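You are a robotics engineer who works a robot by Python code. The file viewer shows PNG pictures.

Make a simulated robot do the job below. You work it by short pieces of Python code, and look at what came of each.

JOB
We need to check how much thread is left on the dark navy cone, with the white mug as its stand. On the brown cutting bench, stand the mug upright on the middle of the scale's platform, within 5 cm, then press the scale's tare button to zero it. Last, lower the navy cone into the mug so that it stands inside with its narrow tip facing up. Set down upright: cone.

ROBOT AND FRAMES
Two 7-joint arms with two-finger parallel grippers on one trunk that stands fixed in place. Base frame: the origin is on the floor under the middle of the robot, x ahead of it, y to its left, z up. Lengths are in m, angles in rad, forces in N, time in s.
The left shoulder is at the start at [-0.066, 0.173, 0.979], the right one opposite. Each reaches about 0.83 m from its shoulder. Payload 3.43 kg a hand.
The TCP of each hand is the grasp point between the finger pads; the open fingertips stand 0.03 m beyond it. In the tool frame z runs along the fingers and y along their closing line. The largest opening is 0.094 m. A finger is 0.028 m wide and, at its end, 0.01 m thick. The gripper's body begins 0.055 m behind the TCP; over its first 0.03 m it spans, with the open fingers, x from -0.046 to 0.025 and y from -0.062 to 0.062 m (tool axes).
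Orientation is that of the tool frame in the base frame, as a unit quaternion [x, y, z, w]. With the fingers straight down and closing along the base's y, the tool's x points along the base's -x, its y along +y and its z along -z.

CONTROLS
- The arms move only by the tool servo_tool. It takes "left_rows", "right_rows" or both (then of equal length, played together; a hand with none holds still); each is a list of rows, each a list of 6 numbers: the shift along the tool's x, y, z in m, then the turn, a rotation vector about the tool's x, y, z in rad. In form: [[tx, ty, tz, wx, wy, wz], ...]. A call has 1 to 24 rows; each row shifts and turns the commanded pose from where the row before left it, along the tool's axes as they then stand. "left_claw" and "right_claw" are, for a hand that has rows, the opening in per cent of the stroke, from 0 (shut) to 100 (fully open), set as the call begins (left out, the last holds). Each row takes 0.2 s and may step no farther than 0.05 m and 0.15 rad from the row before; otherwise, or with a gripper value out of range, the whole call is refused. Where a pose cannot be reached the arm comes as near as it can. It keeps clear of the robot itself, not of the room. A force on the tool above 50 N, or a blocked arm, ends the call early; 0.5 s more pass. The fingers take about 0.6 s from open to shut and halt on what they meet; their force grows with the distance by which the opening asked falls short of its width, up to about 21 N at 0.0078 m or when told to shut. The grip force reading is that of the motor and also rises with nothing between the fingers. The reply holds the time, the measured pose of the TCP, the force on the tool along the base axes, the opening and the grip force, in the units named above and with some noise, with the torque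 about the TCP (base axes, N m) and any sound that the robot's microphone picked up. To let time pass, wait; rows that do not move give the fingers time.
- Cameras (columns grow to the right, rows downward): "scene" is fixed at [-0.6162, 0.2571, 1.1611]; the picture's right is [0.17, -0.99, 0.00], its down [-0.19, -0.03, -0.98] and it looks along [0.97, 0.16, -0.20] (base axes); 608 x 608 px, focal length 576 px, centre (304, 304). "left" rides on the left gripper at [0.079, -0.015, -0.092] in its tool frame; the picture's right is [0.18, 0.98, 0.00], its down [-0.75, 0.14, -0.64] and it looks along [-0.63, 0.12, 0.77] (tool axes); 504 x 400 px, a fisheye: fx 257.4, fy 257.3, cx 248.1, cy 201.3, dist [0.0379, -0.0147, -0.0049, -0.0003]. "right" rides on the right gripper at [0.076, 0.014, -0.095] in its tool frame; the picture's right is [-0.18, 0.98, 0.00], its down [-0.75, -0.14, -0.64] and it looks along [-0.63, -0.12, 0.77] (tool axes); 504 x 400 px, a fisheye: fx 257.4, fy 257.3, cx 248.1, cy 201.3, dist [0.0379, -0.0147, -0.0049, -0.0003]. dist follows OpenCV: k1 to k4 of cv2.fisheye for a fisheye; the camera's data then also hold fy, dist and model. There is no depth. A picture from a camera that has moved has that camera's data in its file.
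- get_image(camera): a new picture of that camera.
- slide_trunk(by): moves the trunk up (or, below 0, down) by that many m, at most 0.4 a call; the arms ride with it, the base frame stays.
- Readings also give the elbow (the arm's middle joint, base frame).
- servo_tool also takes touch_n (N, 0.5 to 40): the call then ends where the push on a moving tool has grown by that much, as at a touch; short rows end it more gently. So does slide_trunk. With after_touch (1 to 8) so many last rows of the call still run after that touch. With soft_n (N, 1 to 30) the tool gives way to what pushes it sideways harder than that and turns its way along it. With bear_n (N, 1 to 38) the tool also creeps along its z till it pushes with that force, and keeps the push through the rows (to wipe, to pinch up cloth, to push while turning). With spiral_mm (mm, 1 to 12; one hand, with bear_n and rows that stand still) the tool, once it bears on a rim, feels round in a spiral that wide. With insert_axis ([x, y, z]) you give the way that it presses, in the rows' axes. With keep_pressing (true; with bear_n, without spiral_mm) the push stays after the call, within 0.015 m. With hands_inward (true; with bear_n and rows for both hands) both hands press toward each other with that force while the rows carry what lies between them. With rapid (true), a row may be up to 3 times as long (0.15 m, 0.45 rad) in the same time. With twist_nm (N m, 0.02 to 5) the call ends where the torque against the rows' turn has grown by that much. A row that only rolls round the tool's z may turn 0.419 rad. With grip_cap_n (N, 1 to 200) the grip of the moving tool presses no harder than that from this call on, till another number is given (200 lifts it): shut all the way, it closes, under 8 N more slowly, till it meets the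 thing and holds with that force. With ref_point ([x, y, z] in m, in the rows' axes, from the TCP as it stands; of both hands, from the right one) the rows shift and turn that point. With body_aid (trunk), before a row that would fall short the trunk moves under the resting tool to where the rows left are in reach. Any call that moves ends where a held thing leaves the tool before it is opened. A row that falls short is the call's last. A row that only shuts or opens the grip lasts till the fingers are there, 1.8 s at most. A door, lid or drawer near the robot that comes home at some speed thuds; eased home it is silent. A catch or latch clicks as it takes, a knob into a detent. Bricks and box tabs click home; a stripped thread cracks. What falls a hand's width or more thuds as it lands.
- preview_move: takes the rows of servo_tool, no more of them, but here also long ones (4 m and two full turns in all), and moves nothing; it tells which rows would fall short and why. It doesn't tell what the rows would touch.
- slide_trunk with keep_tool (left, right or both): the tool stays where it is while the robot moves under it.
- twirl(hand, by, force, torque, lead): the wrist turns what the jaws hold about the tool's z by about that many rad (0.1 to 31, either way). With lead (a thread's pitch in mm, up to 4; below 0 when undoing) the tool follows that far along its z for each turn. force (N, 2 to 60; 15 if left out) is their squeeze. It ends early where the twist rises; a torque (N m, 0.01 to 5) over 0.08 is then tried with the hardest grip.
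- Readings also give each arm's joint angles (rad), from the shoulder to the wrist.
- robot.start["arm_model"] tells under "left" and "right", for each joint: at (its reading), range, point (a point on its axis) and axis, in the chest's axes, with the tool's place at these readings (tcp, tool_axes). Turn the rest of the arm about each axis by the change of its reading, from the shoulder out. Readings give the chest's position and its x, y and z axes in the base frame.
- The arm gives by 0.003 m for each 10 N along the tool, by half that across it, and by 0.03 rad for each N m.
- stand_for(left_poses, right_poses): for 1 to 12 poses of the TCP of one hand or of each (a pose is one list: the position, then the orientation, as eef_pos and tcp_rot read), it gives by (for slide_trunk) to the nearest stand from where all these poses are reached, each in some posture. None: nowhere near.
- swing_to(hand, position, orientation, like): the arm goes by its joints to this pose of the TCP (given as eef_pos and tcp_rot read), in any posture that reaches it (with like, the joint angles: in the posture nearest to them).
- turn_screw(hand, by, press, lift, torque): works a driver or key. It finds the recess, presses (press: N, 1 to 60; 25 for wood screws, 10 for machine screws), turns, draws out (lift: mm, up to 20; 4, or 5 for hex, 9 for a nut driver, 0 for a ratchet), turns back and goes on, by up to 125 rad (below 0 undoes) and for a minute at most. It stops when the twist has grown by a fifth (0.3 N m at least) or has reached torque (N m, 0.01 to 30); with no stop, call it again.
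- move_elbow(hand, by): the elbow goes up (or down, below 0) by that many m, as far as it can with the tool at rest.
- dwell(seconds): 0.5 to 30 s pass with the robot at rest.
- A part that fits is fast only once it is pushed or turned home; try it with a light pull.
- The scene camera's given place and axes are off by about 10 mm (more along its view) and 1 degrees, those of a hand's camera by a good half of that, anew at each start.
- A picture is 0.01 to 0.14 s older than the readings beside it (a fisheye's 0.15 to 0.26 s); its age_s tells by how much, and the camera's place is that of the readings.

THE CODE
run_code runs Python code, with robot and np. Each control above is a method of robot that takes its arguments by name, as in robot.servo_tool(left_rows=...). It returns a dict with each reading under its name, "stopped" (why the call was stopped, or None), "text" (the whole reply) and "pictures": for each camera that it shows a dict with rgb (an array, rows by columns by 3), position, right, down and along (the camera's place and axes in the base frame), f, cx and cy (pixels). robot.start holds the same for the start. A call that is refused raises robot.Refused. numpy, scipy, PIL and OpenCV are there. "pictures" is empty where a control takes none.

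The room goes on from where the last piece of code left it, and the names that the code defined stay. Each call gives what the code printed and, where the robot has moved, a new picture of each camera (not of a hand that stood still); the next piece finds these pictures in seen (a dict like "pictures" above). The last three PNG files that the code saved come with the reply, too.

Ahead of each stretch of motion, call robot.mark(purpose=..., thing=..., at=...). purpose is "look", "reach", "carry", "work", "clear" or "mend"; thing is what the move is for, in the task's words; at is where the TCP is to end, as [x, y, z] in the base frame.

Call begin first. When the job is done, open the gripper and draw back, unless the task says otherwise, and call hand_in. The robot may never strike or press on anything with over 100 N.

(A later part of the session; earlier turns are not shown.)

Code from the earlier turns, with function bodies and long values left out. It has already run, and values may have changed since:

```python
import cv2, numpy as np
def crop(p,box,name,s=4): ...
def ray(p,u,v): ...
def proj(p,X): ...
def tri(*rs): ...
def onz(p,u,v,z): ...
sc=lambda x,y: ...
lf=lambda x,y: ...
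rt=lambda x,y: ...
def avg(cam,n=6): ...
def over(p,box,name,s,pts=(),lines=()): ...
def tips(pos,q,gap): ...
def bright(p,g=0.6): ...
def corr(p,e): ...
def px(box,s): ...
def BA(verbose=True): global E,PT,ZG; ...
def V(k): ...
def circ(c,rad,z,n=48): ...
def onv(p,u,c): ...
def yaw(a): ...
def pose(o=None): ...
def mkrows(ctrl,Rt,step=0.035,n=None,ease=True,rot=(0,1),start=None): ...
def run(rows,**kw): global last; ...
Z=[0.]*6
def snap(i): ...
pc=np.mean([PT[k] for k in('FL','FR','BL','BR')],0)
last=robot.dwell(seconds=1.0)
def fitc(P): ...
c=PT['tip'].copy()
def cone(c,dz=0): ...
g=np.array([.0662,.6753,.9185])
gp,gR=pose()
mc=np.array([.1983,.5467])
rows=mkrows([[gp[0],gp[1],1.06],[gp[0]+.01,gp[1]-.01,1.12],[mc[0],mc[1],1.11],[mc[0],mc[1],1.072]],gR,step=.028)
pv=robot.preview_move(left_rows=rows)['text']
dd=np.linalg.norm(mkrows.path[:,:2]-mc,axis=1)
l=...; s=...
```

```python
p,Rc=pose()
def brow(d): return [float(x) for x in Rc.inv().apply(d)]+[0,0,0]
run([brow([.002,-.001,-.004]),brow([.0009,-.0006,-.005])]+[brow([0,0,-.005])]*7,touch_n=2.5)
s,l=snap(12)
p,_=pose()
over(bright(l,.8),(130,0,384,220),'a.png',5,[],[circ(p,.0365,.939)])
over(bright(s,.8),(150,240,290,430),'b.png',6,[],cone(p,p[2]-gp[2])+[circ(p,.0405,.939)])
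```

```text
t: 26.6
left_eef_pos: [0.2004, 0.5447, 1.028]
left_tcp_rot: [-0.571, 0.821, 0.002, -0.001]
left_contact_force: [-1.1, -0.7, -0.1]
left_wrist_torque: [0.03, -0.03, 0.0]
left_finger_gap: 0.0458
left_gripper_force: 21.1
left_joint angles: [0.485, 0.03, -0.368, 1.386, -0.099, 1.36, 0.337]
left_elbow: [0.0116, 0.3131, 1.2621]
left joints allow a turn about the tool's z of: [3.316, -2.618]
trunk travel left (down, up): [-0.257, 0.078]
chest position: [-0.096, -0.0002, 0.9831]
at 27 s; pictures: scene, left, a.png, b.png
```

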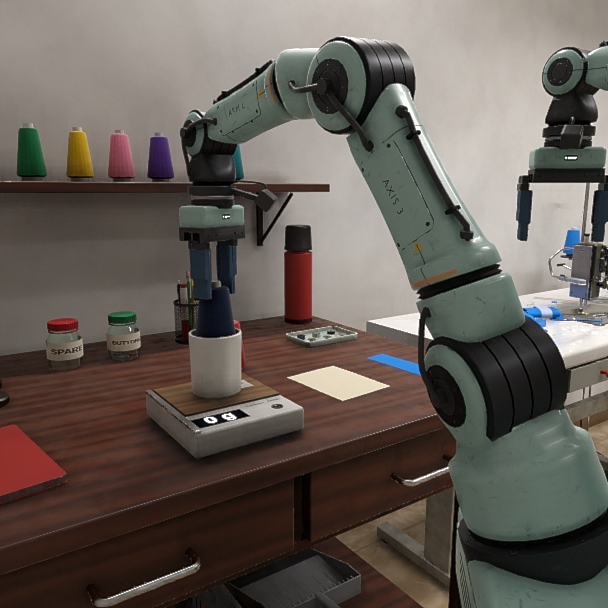

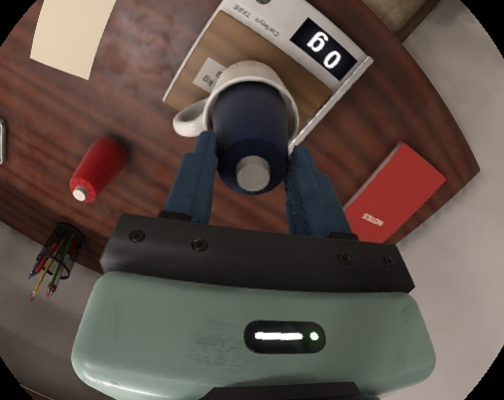

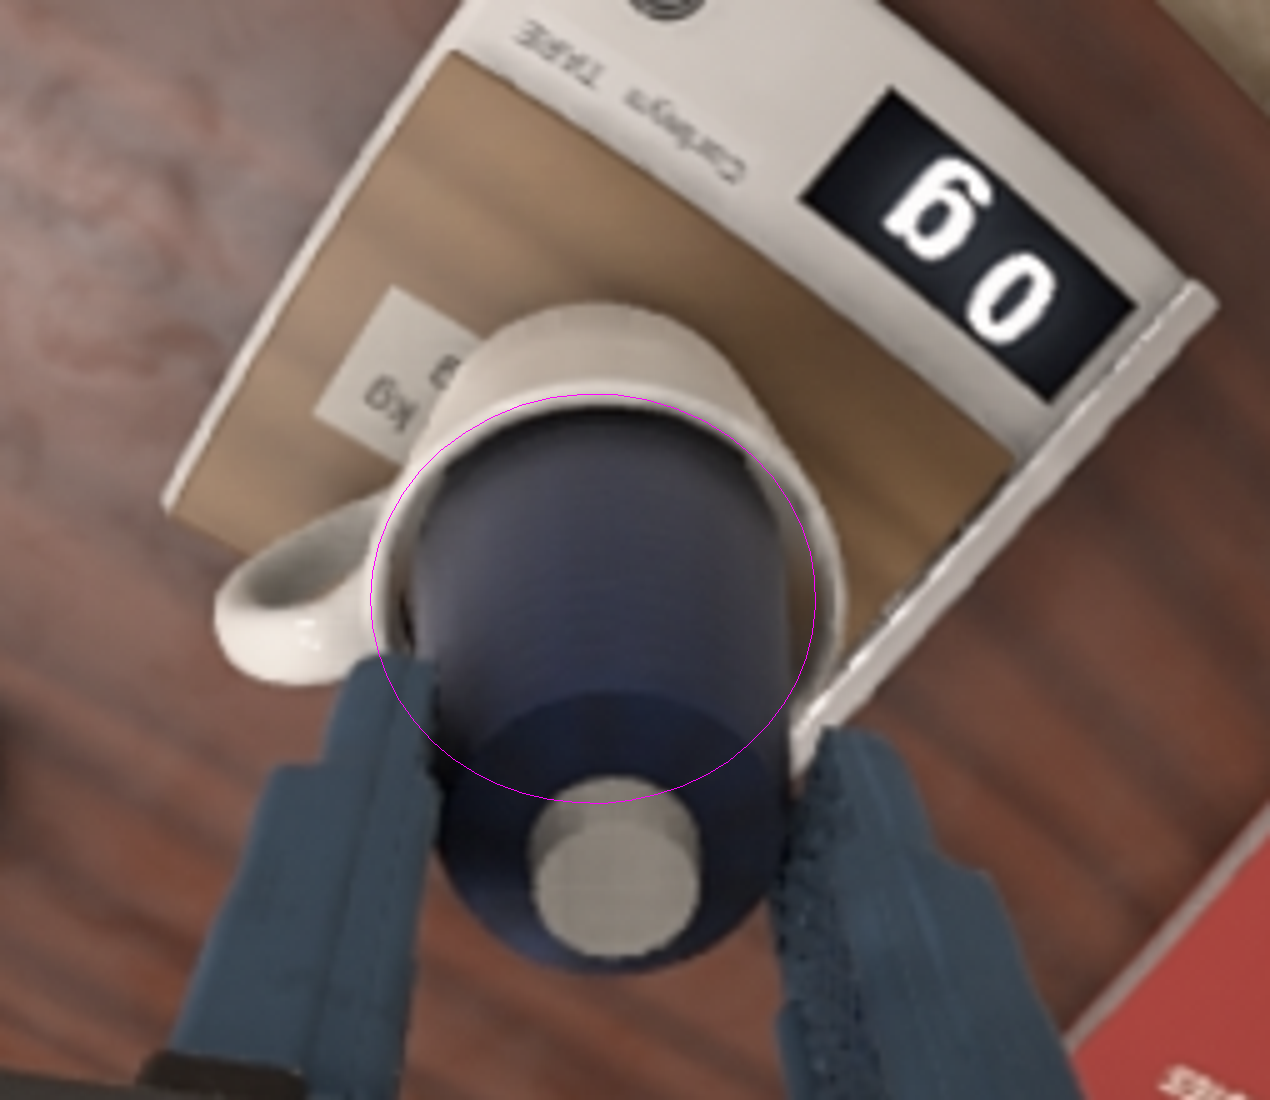

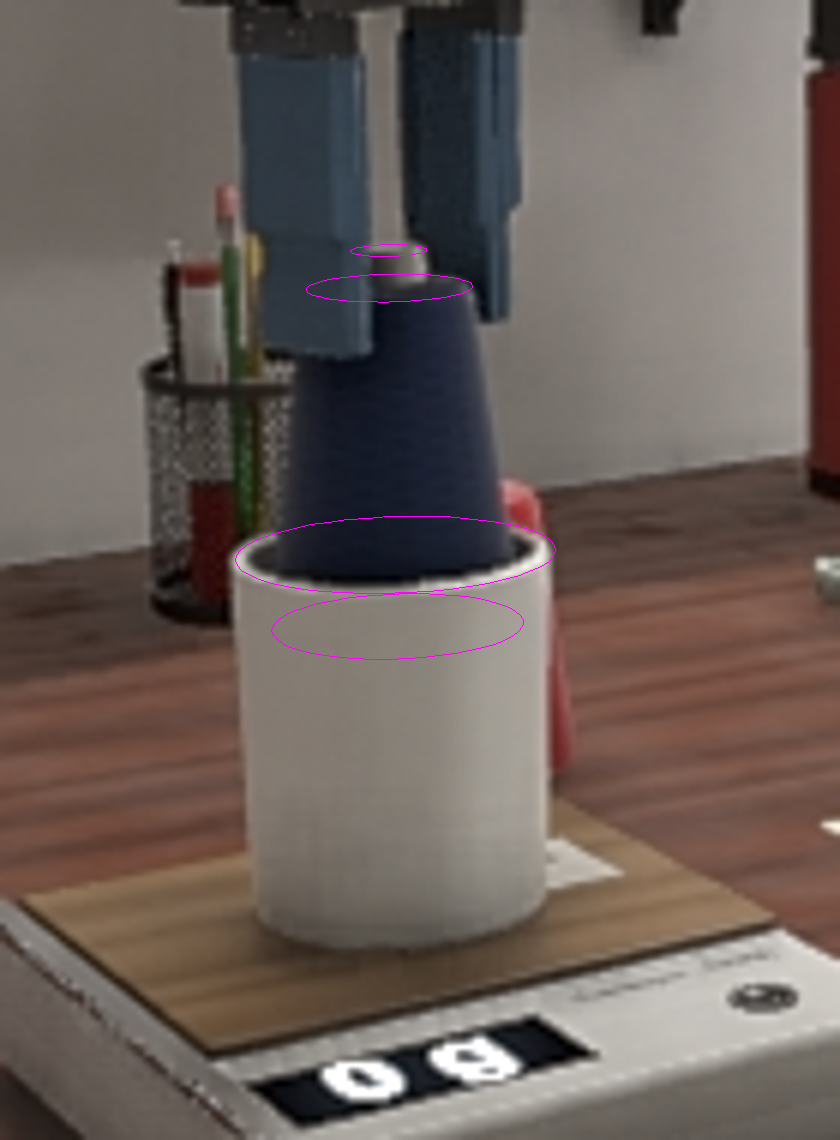

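```python
p,Rc=pose()
run([brow([-.0005,.0003,-.005])]*2+[brow([0,0,-.005])]*7+[brow([0,0,-.003])]+[brow([0,0,-.0015])]*10,touch_n=2.2)
s,l=snap(13)
p,_=pose()
over(bright(l,.8),(130,0,384,220),'a.png',5)
over(bright(s,.8),(150,270,290,440),'b.png',6)
```

```text
t: 30.6
left_eef_pos: [0.1989, 0.5445, 0.9726]
left_tcp_rot: [-0.571, 0.821, 0.002, -0.001]
left_contact_force: [-1.1, -0.1, 0.2]
left_wrist_torque: [-0.01, 0.01, 0.01]
left_finger_gap: 0.0458
left_gripper_force: 20.9
left_joint angles: [0.503, 0.066, -0.382, 1.52, -0.079, 1.19, 0.323]
left_elbow: [0.0216, 0.3177, 1.2548]
left joints allow a turn about the tool's z of: [3.316, -2.618]
trunk travel left (down, up): [-0.257, 0.078]
chest position: [-0.0961, -0.0003, 0.983]
stopped in row 18 (left hand): the force on the tool changed by as much as was asked; the commanded pose now lies on the row's line, as far along as the tool got
at 31 s; pictures: scene, left, a.png, b.png
```

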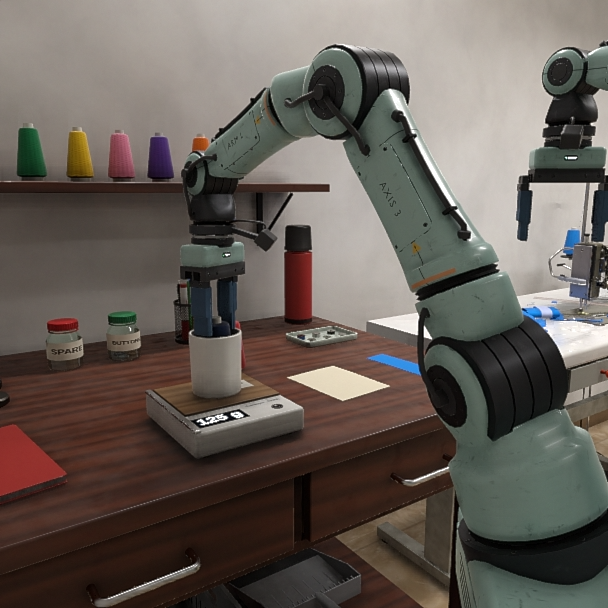

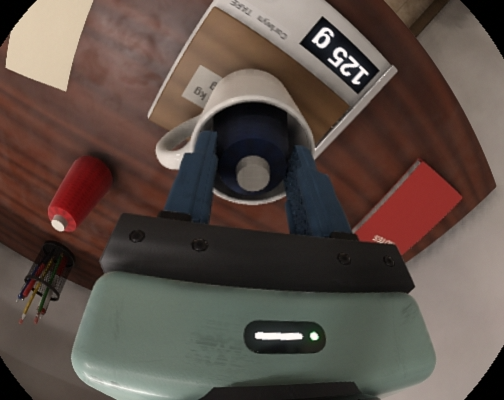

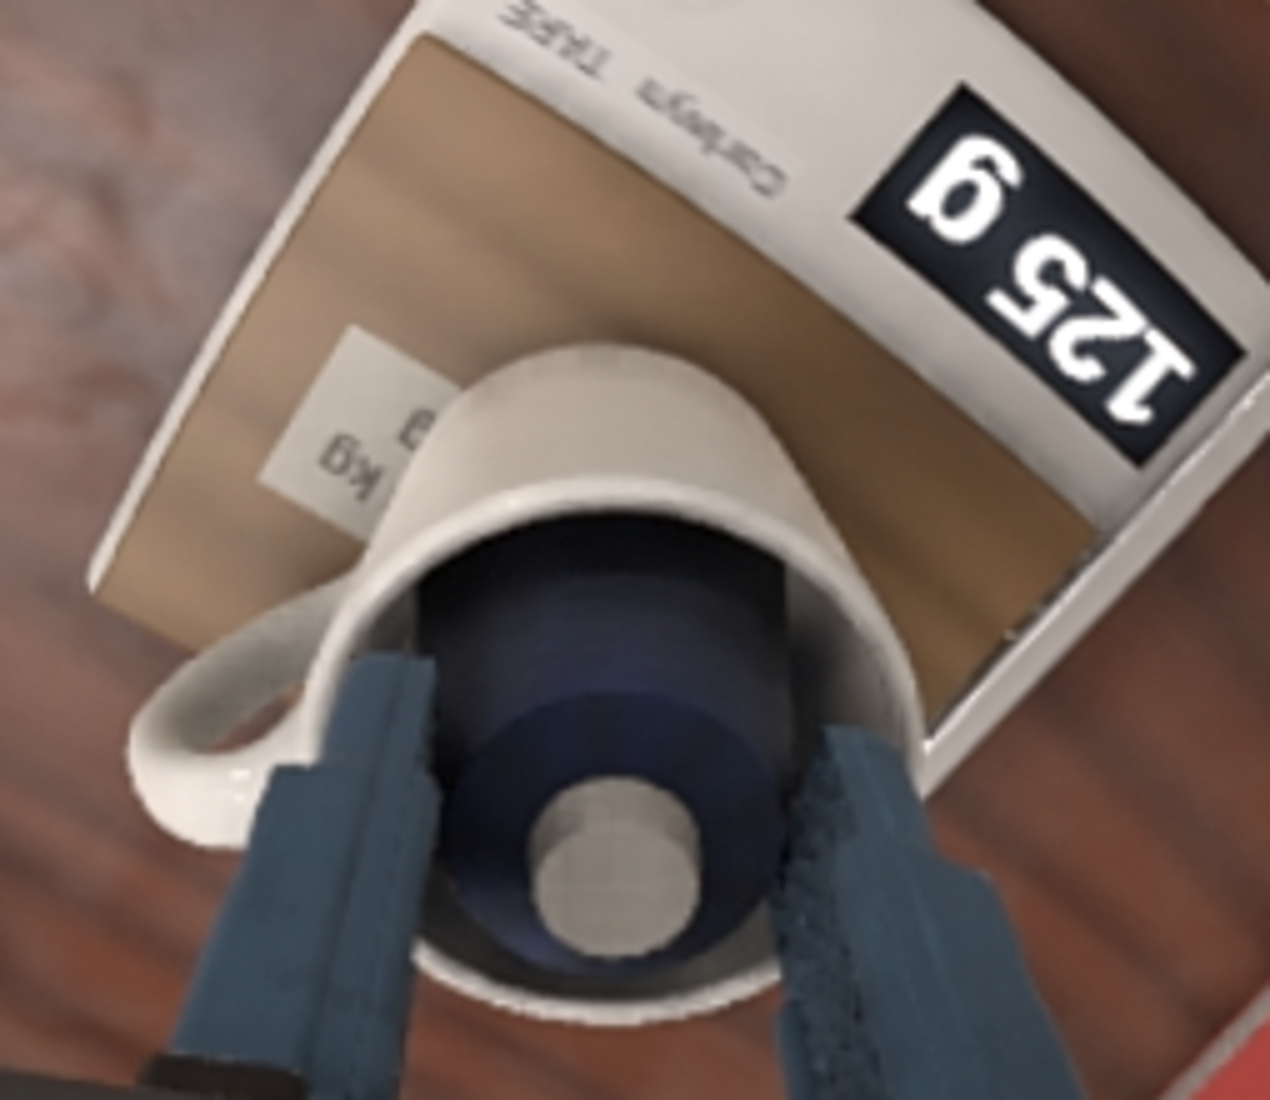

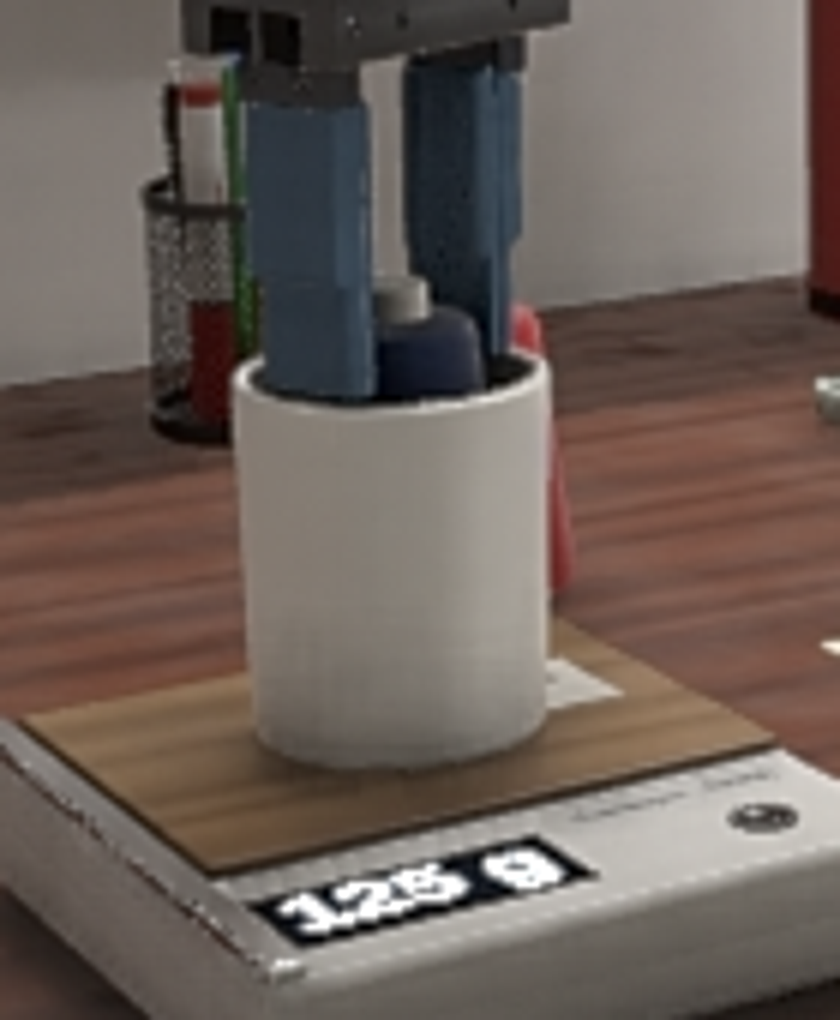

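```python
p,Rc=pose()
robot.mark(purpose='clear',thing='navy cone',at=[0.195,0.53,1.10])
run([Z,Z,brow([0,0,.005]),brow([0,0,.01]),brow([0,0,.015])],left_claw=56)
if last['left_finger_gap']>.05 and not last['stopped']:
    run(mkrows([[p[0],p[1],1.07],[.195,.53,1.10]],Rc,step=.03)+[Z],left_claw=100)
s,l=snap(14)
over(bright(l,.8),(130,0,384,220),'a.png',5)
over(bright(s,.8),(135,270,315,465),'b.png',5,[pc],[circ(pc,.04,pc[2])])
```

```text
t: 32.3
left_eef_pos: [0.2005, 0.5467, 1.0035]
left_tcp_rot: [-0.57, 0.821, 0.003, 0.0]
left_contact_force: [-0.2, -0.3, 0.0]
left_wrist_torque: [0.01, -0.02, 0.01]
left_finger_gap: 0.0525
left_gripper_force: 0.0
left_joint angles: [0.494, 0.047, -0.377, 1.442, -0.089, 1.286, 0.328]
left_elbow: [0.0146, 0.3166, 1.2585]
left joints allow a turn about the tool's z of: [3.316, -2.618]
trunk travel left (down, up): [-0.257, 0.078]
chest position: [-0.096, -0.0003, 0.9831]
t: 33.9
left_eef_pos: [0.1934, 0.53, 1.1011]
left_tcp_rot: [-0.571, 0.821, 0.003, -0.002]
left_contact_force: [-0.5, 0.4, 1.1]
left_wrist_torque: [0.04, 0.02, 0.0]
left_finger_gap: 0.094
left_gripper_force: 0.1
left_joint angles: [0.447, -0.021, -0.337, 1.216, -0.138, 1.583, 0.375]
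left_elbow: [-0.0006, 0.3041, 1.2694]
left joints allow a turn about the tool's z of: [3.316, -2.618]
trunk travel left (down, up): [-0.257, 0.078]
chest position: [-0.096, -0.0003, 0.9831]
at 34 s; pictures: scene, left, a.png, b.png
```

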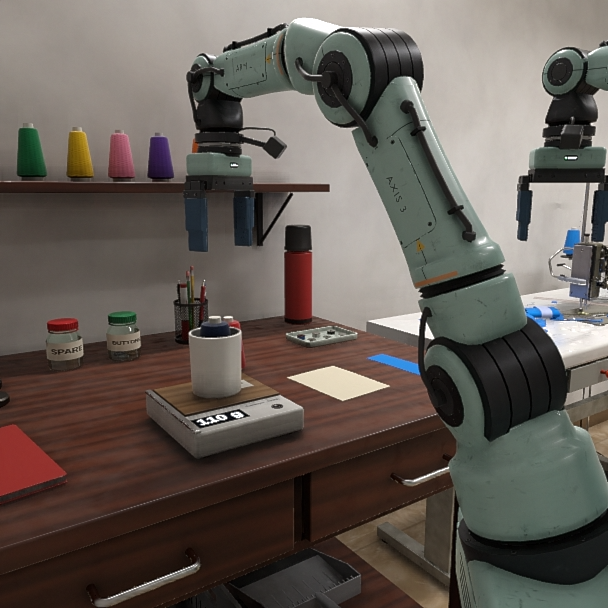

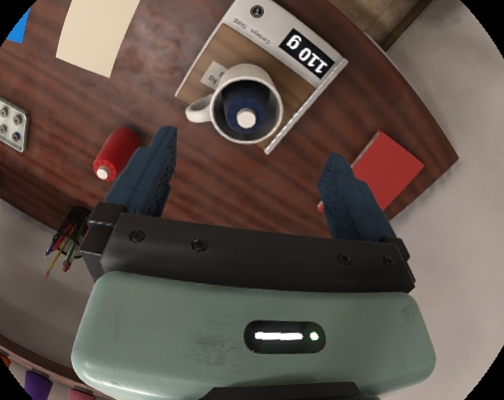

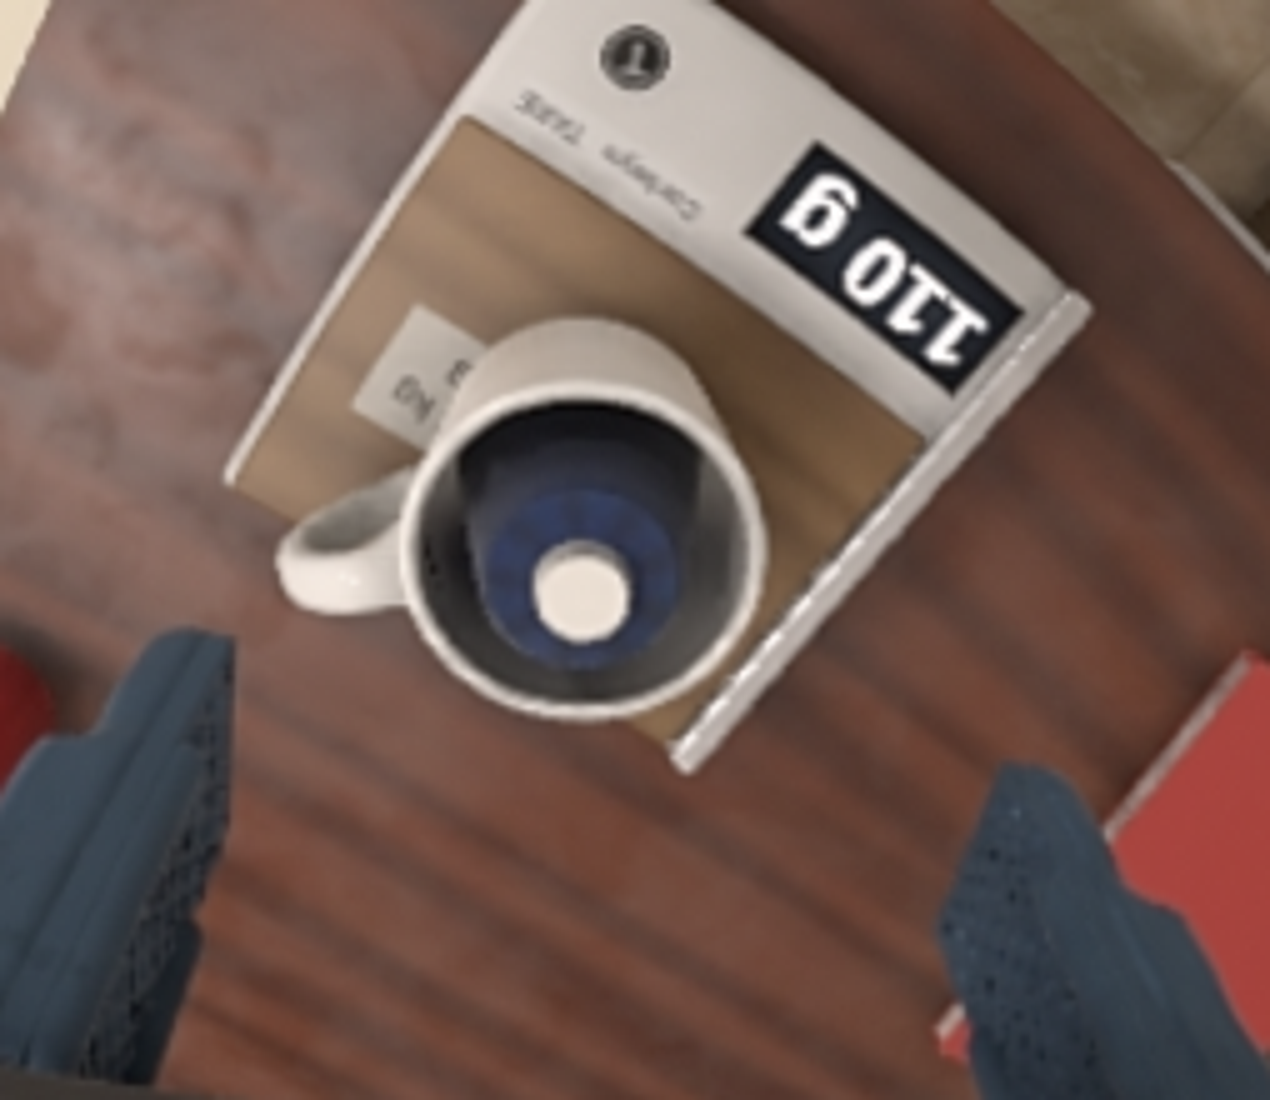

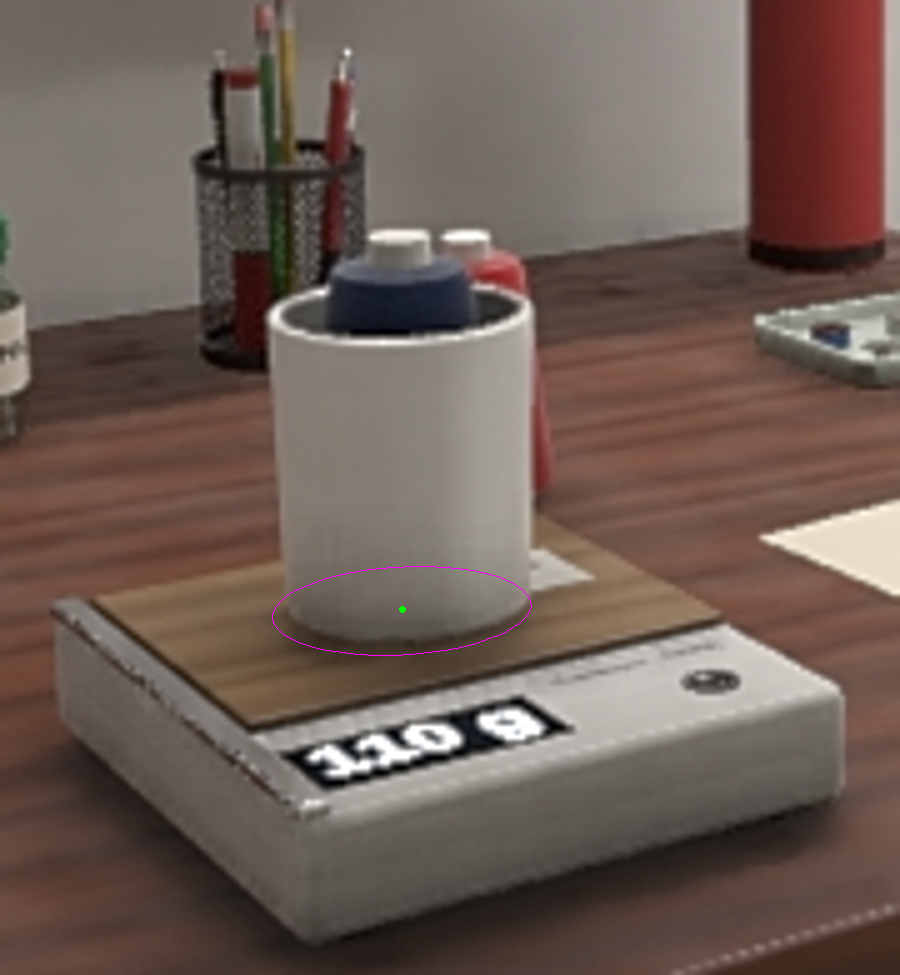

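Request:
hand_in()

```text
Handed in.
```

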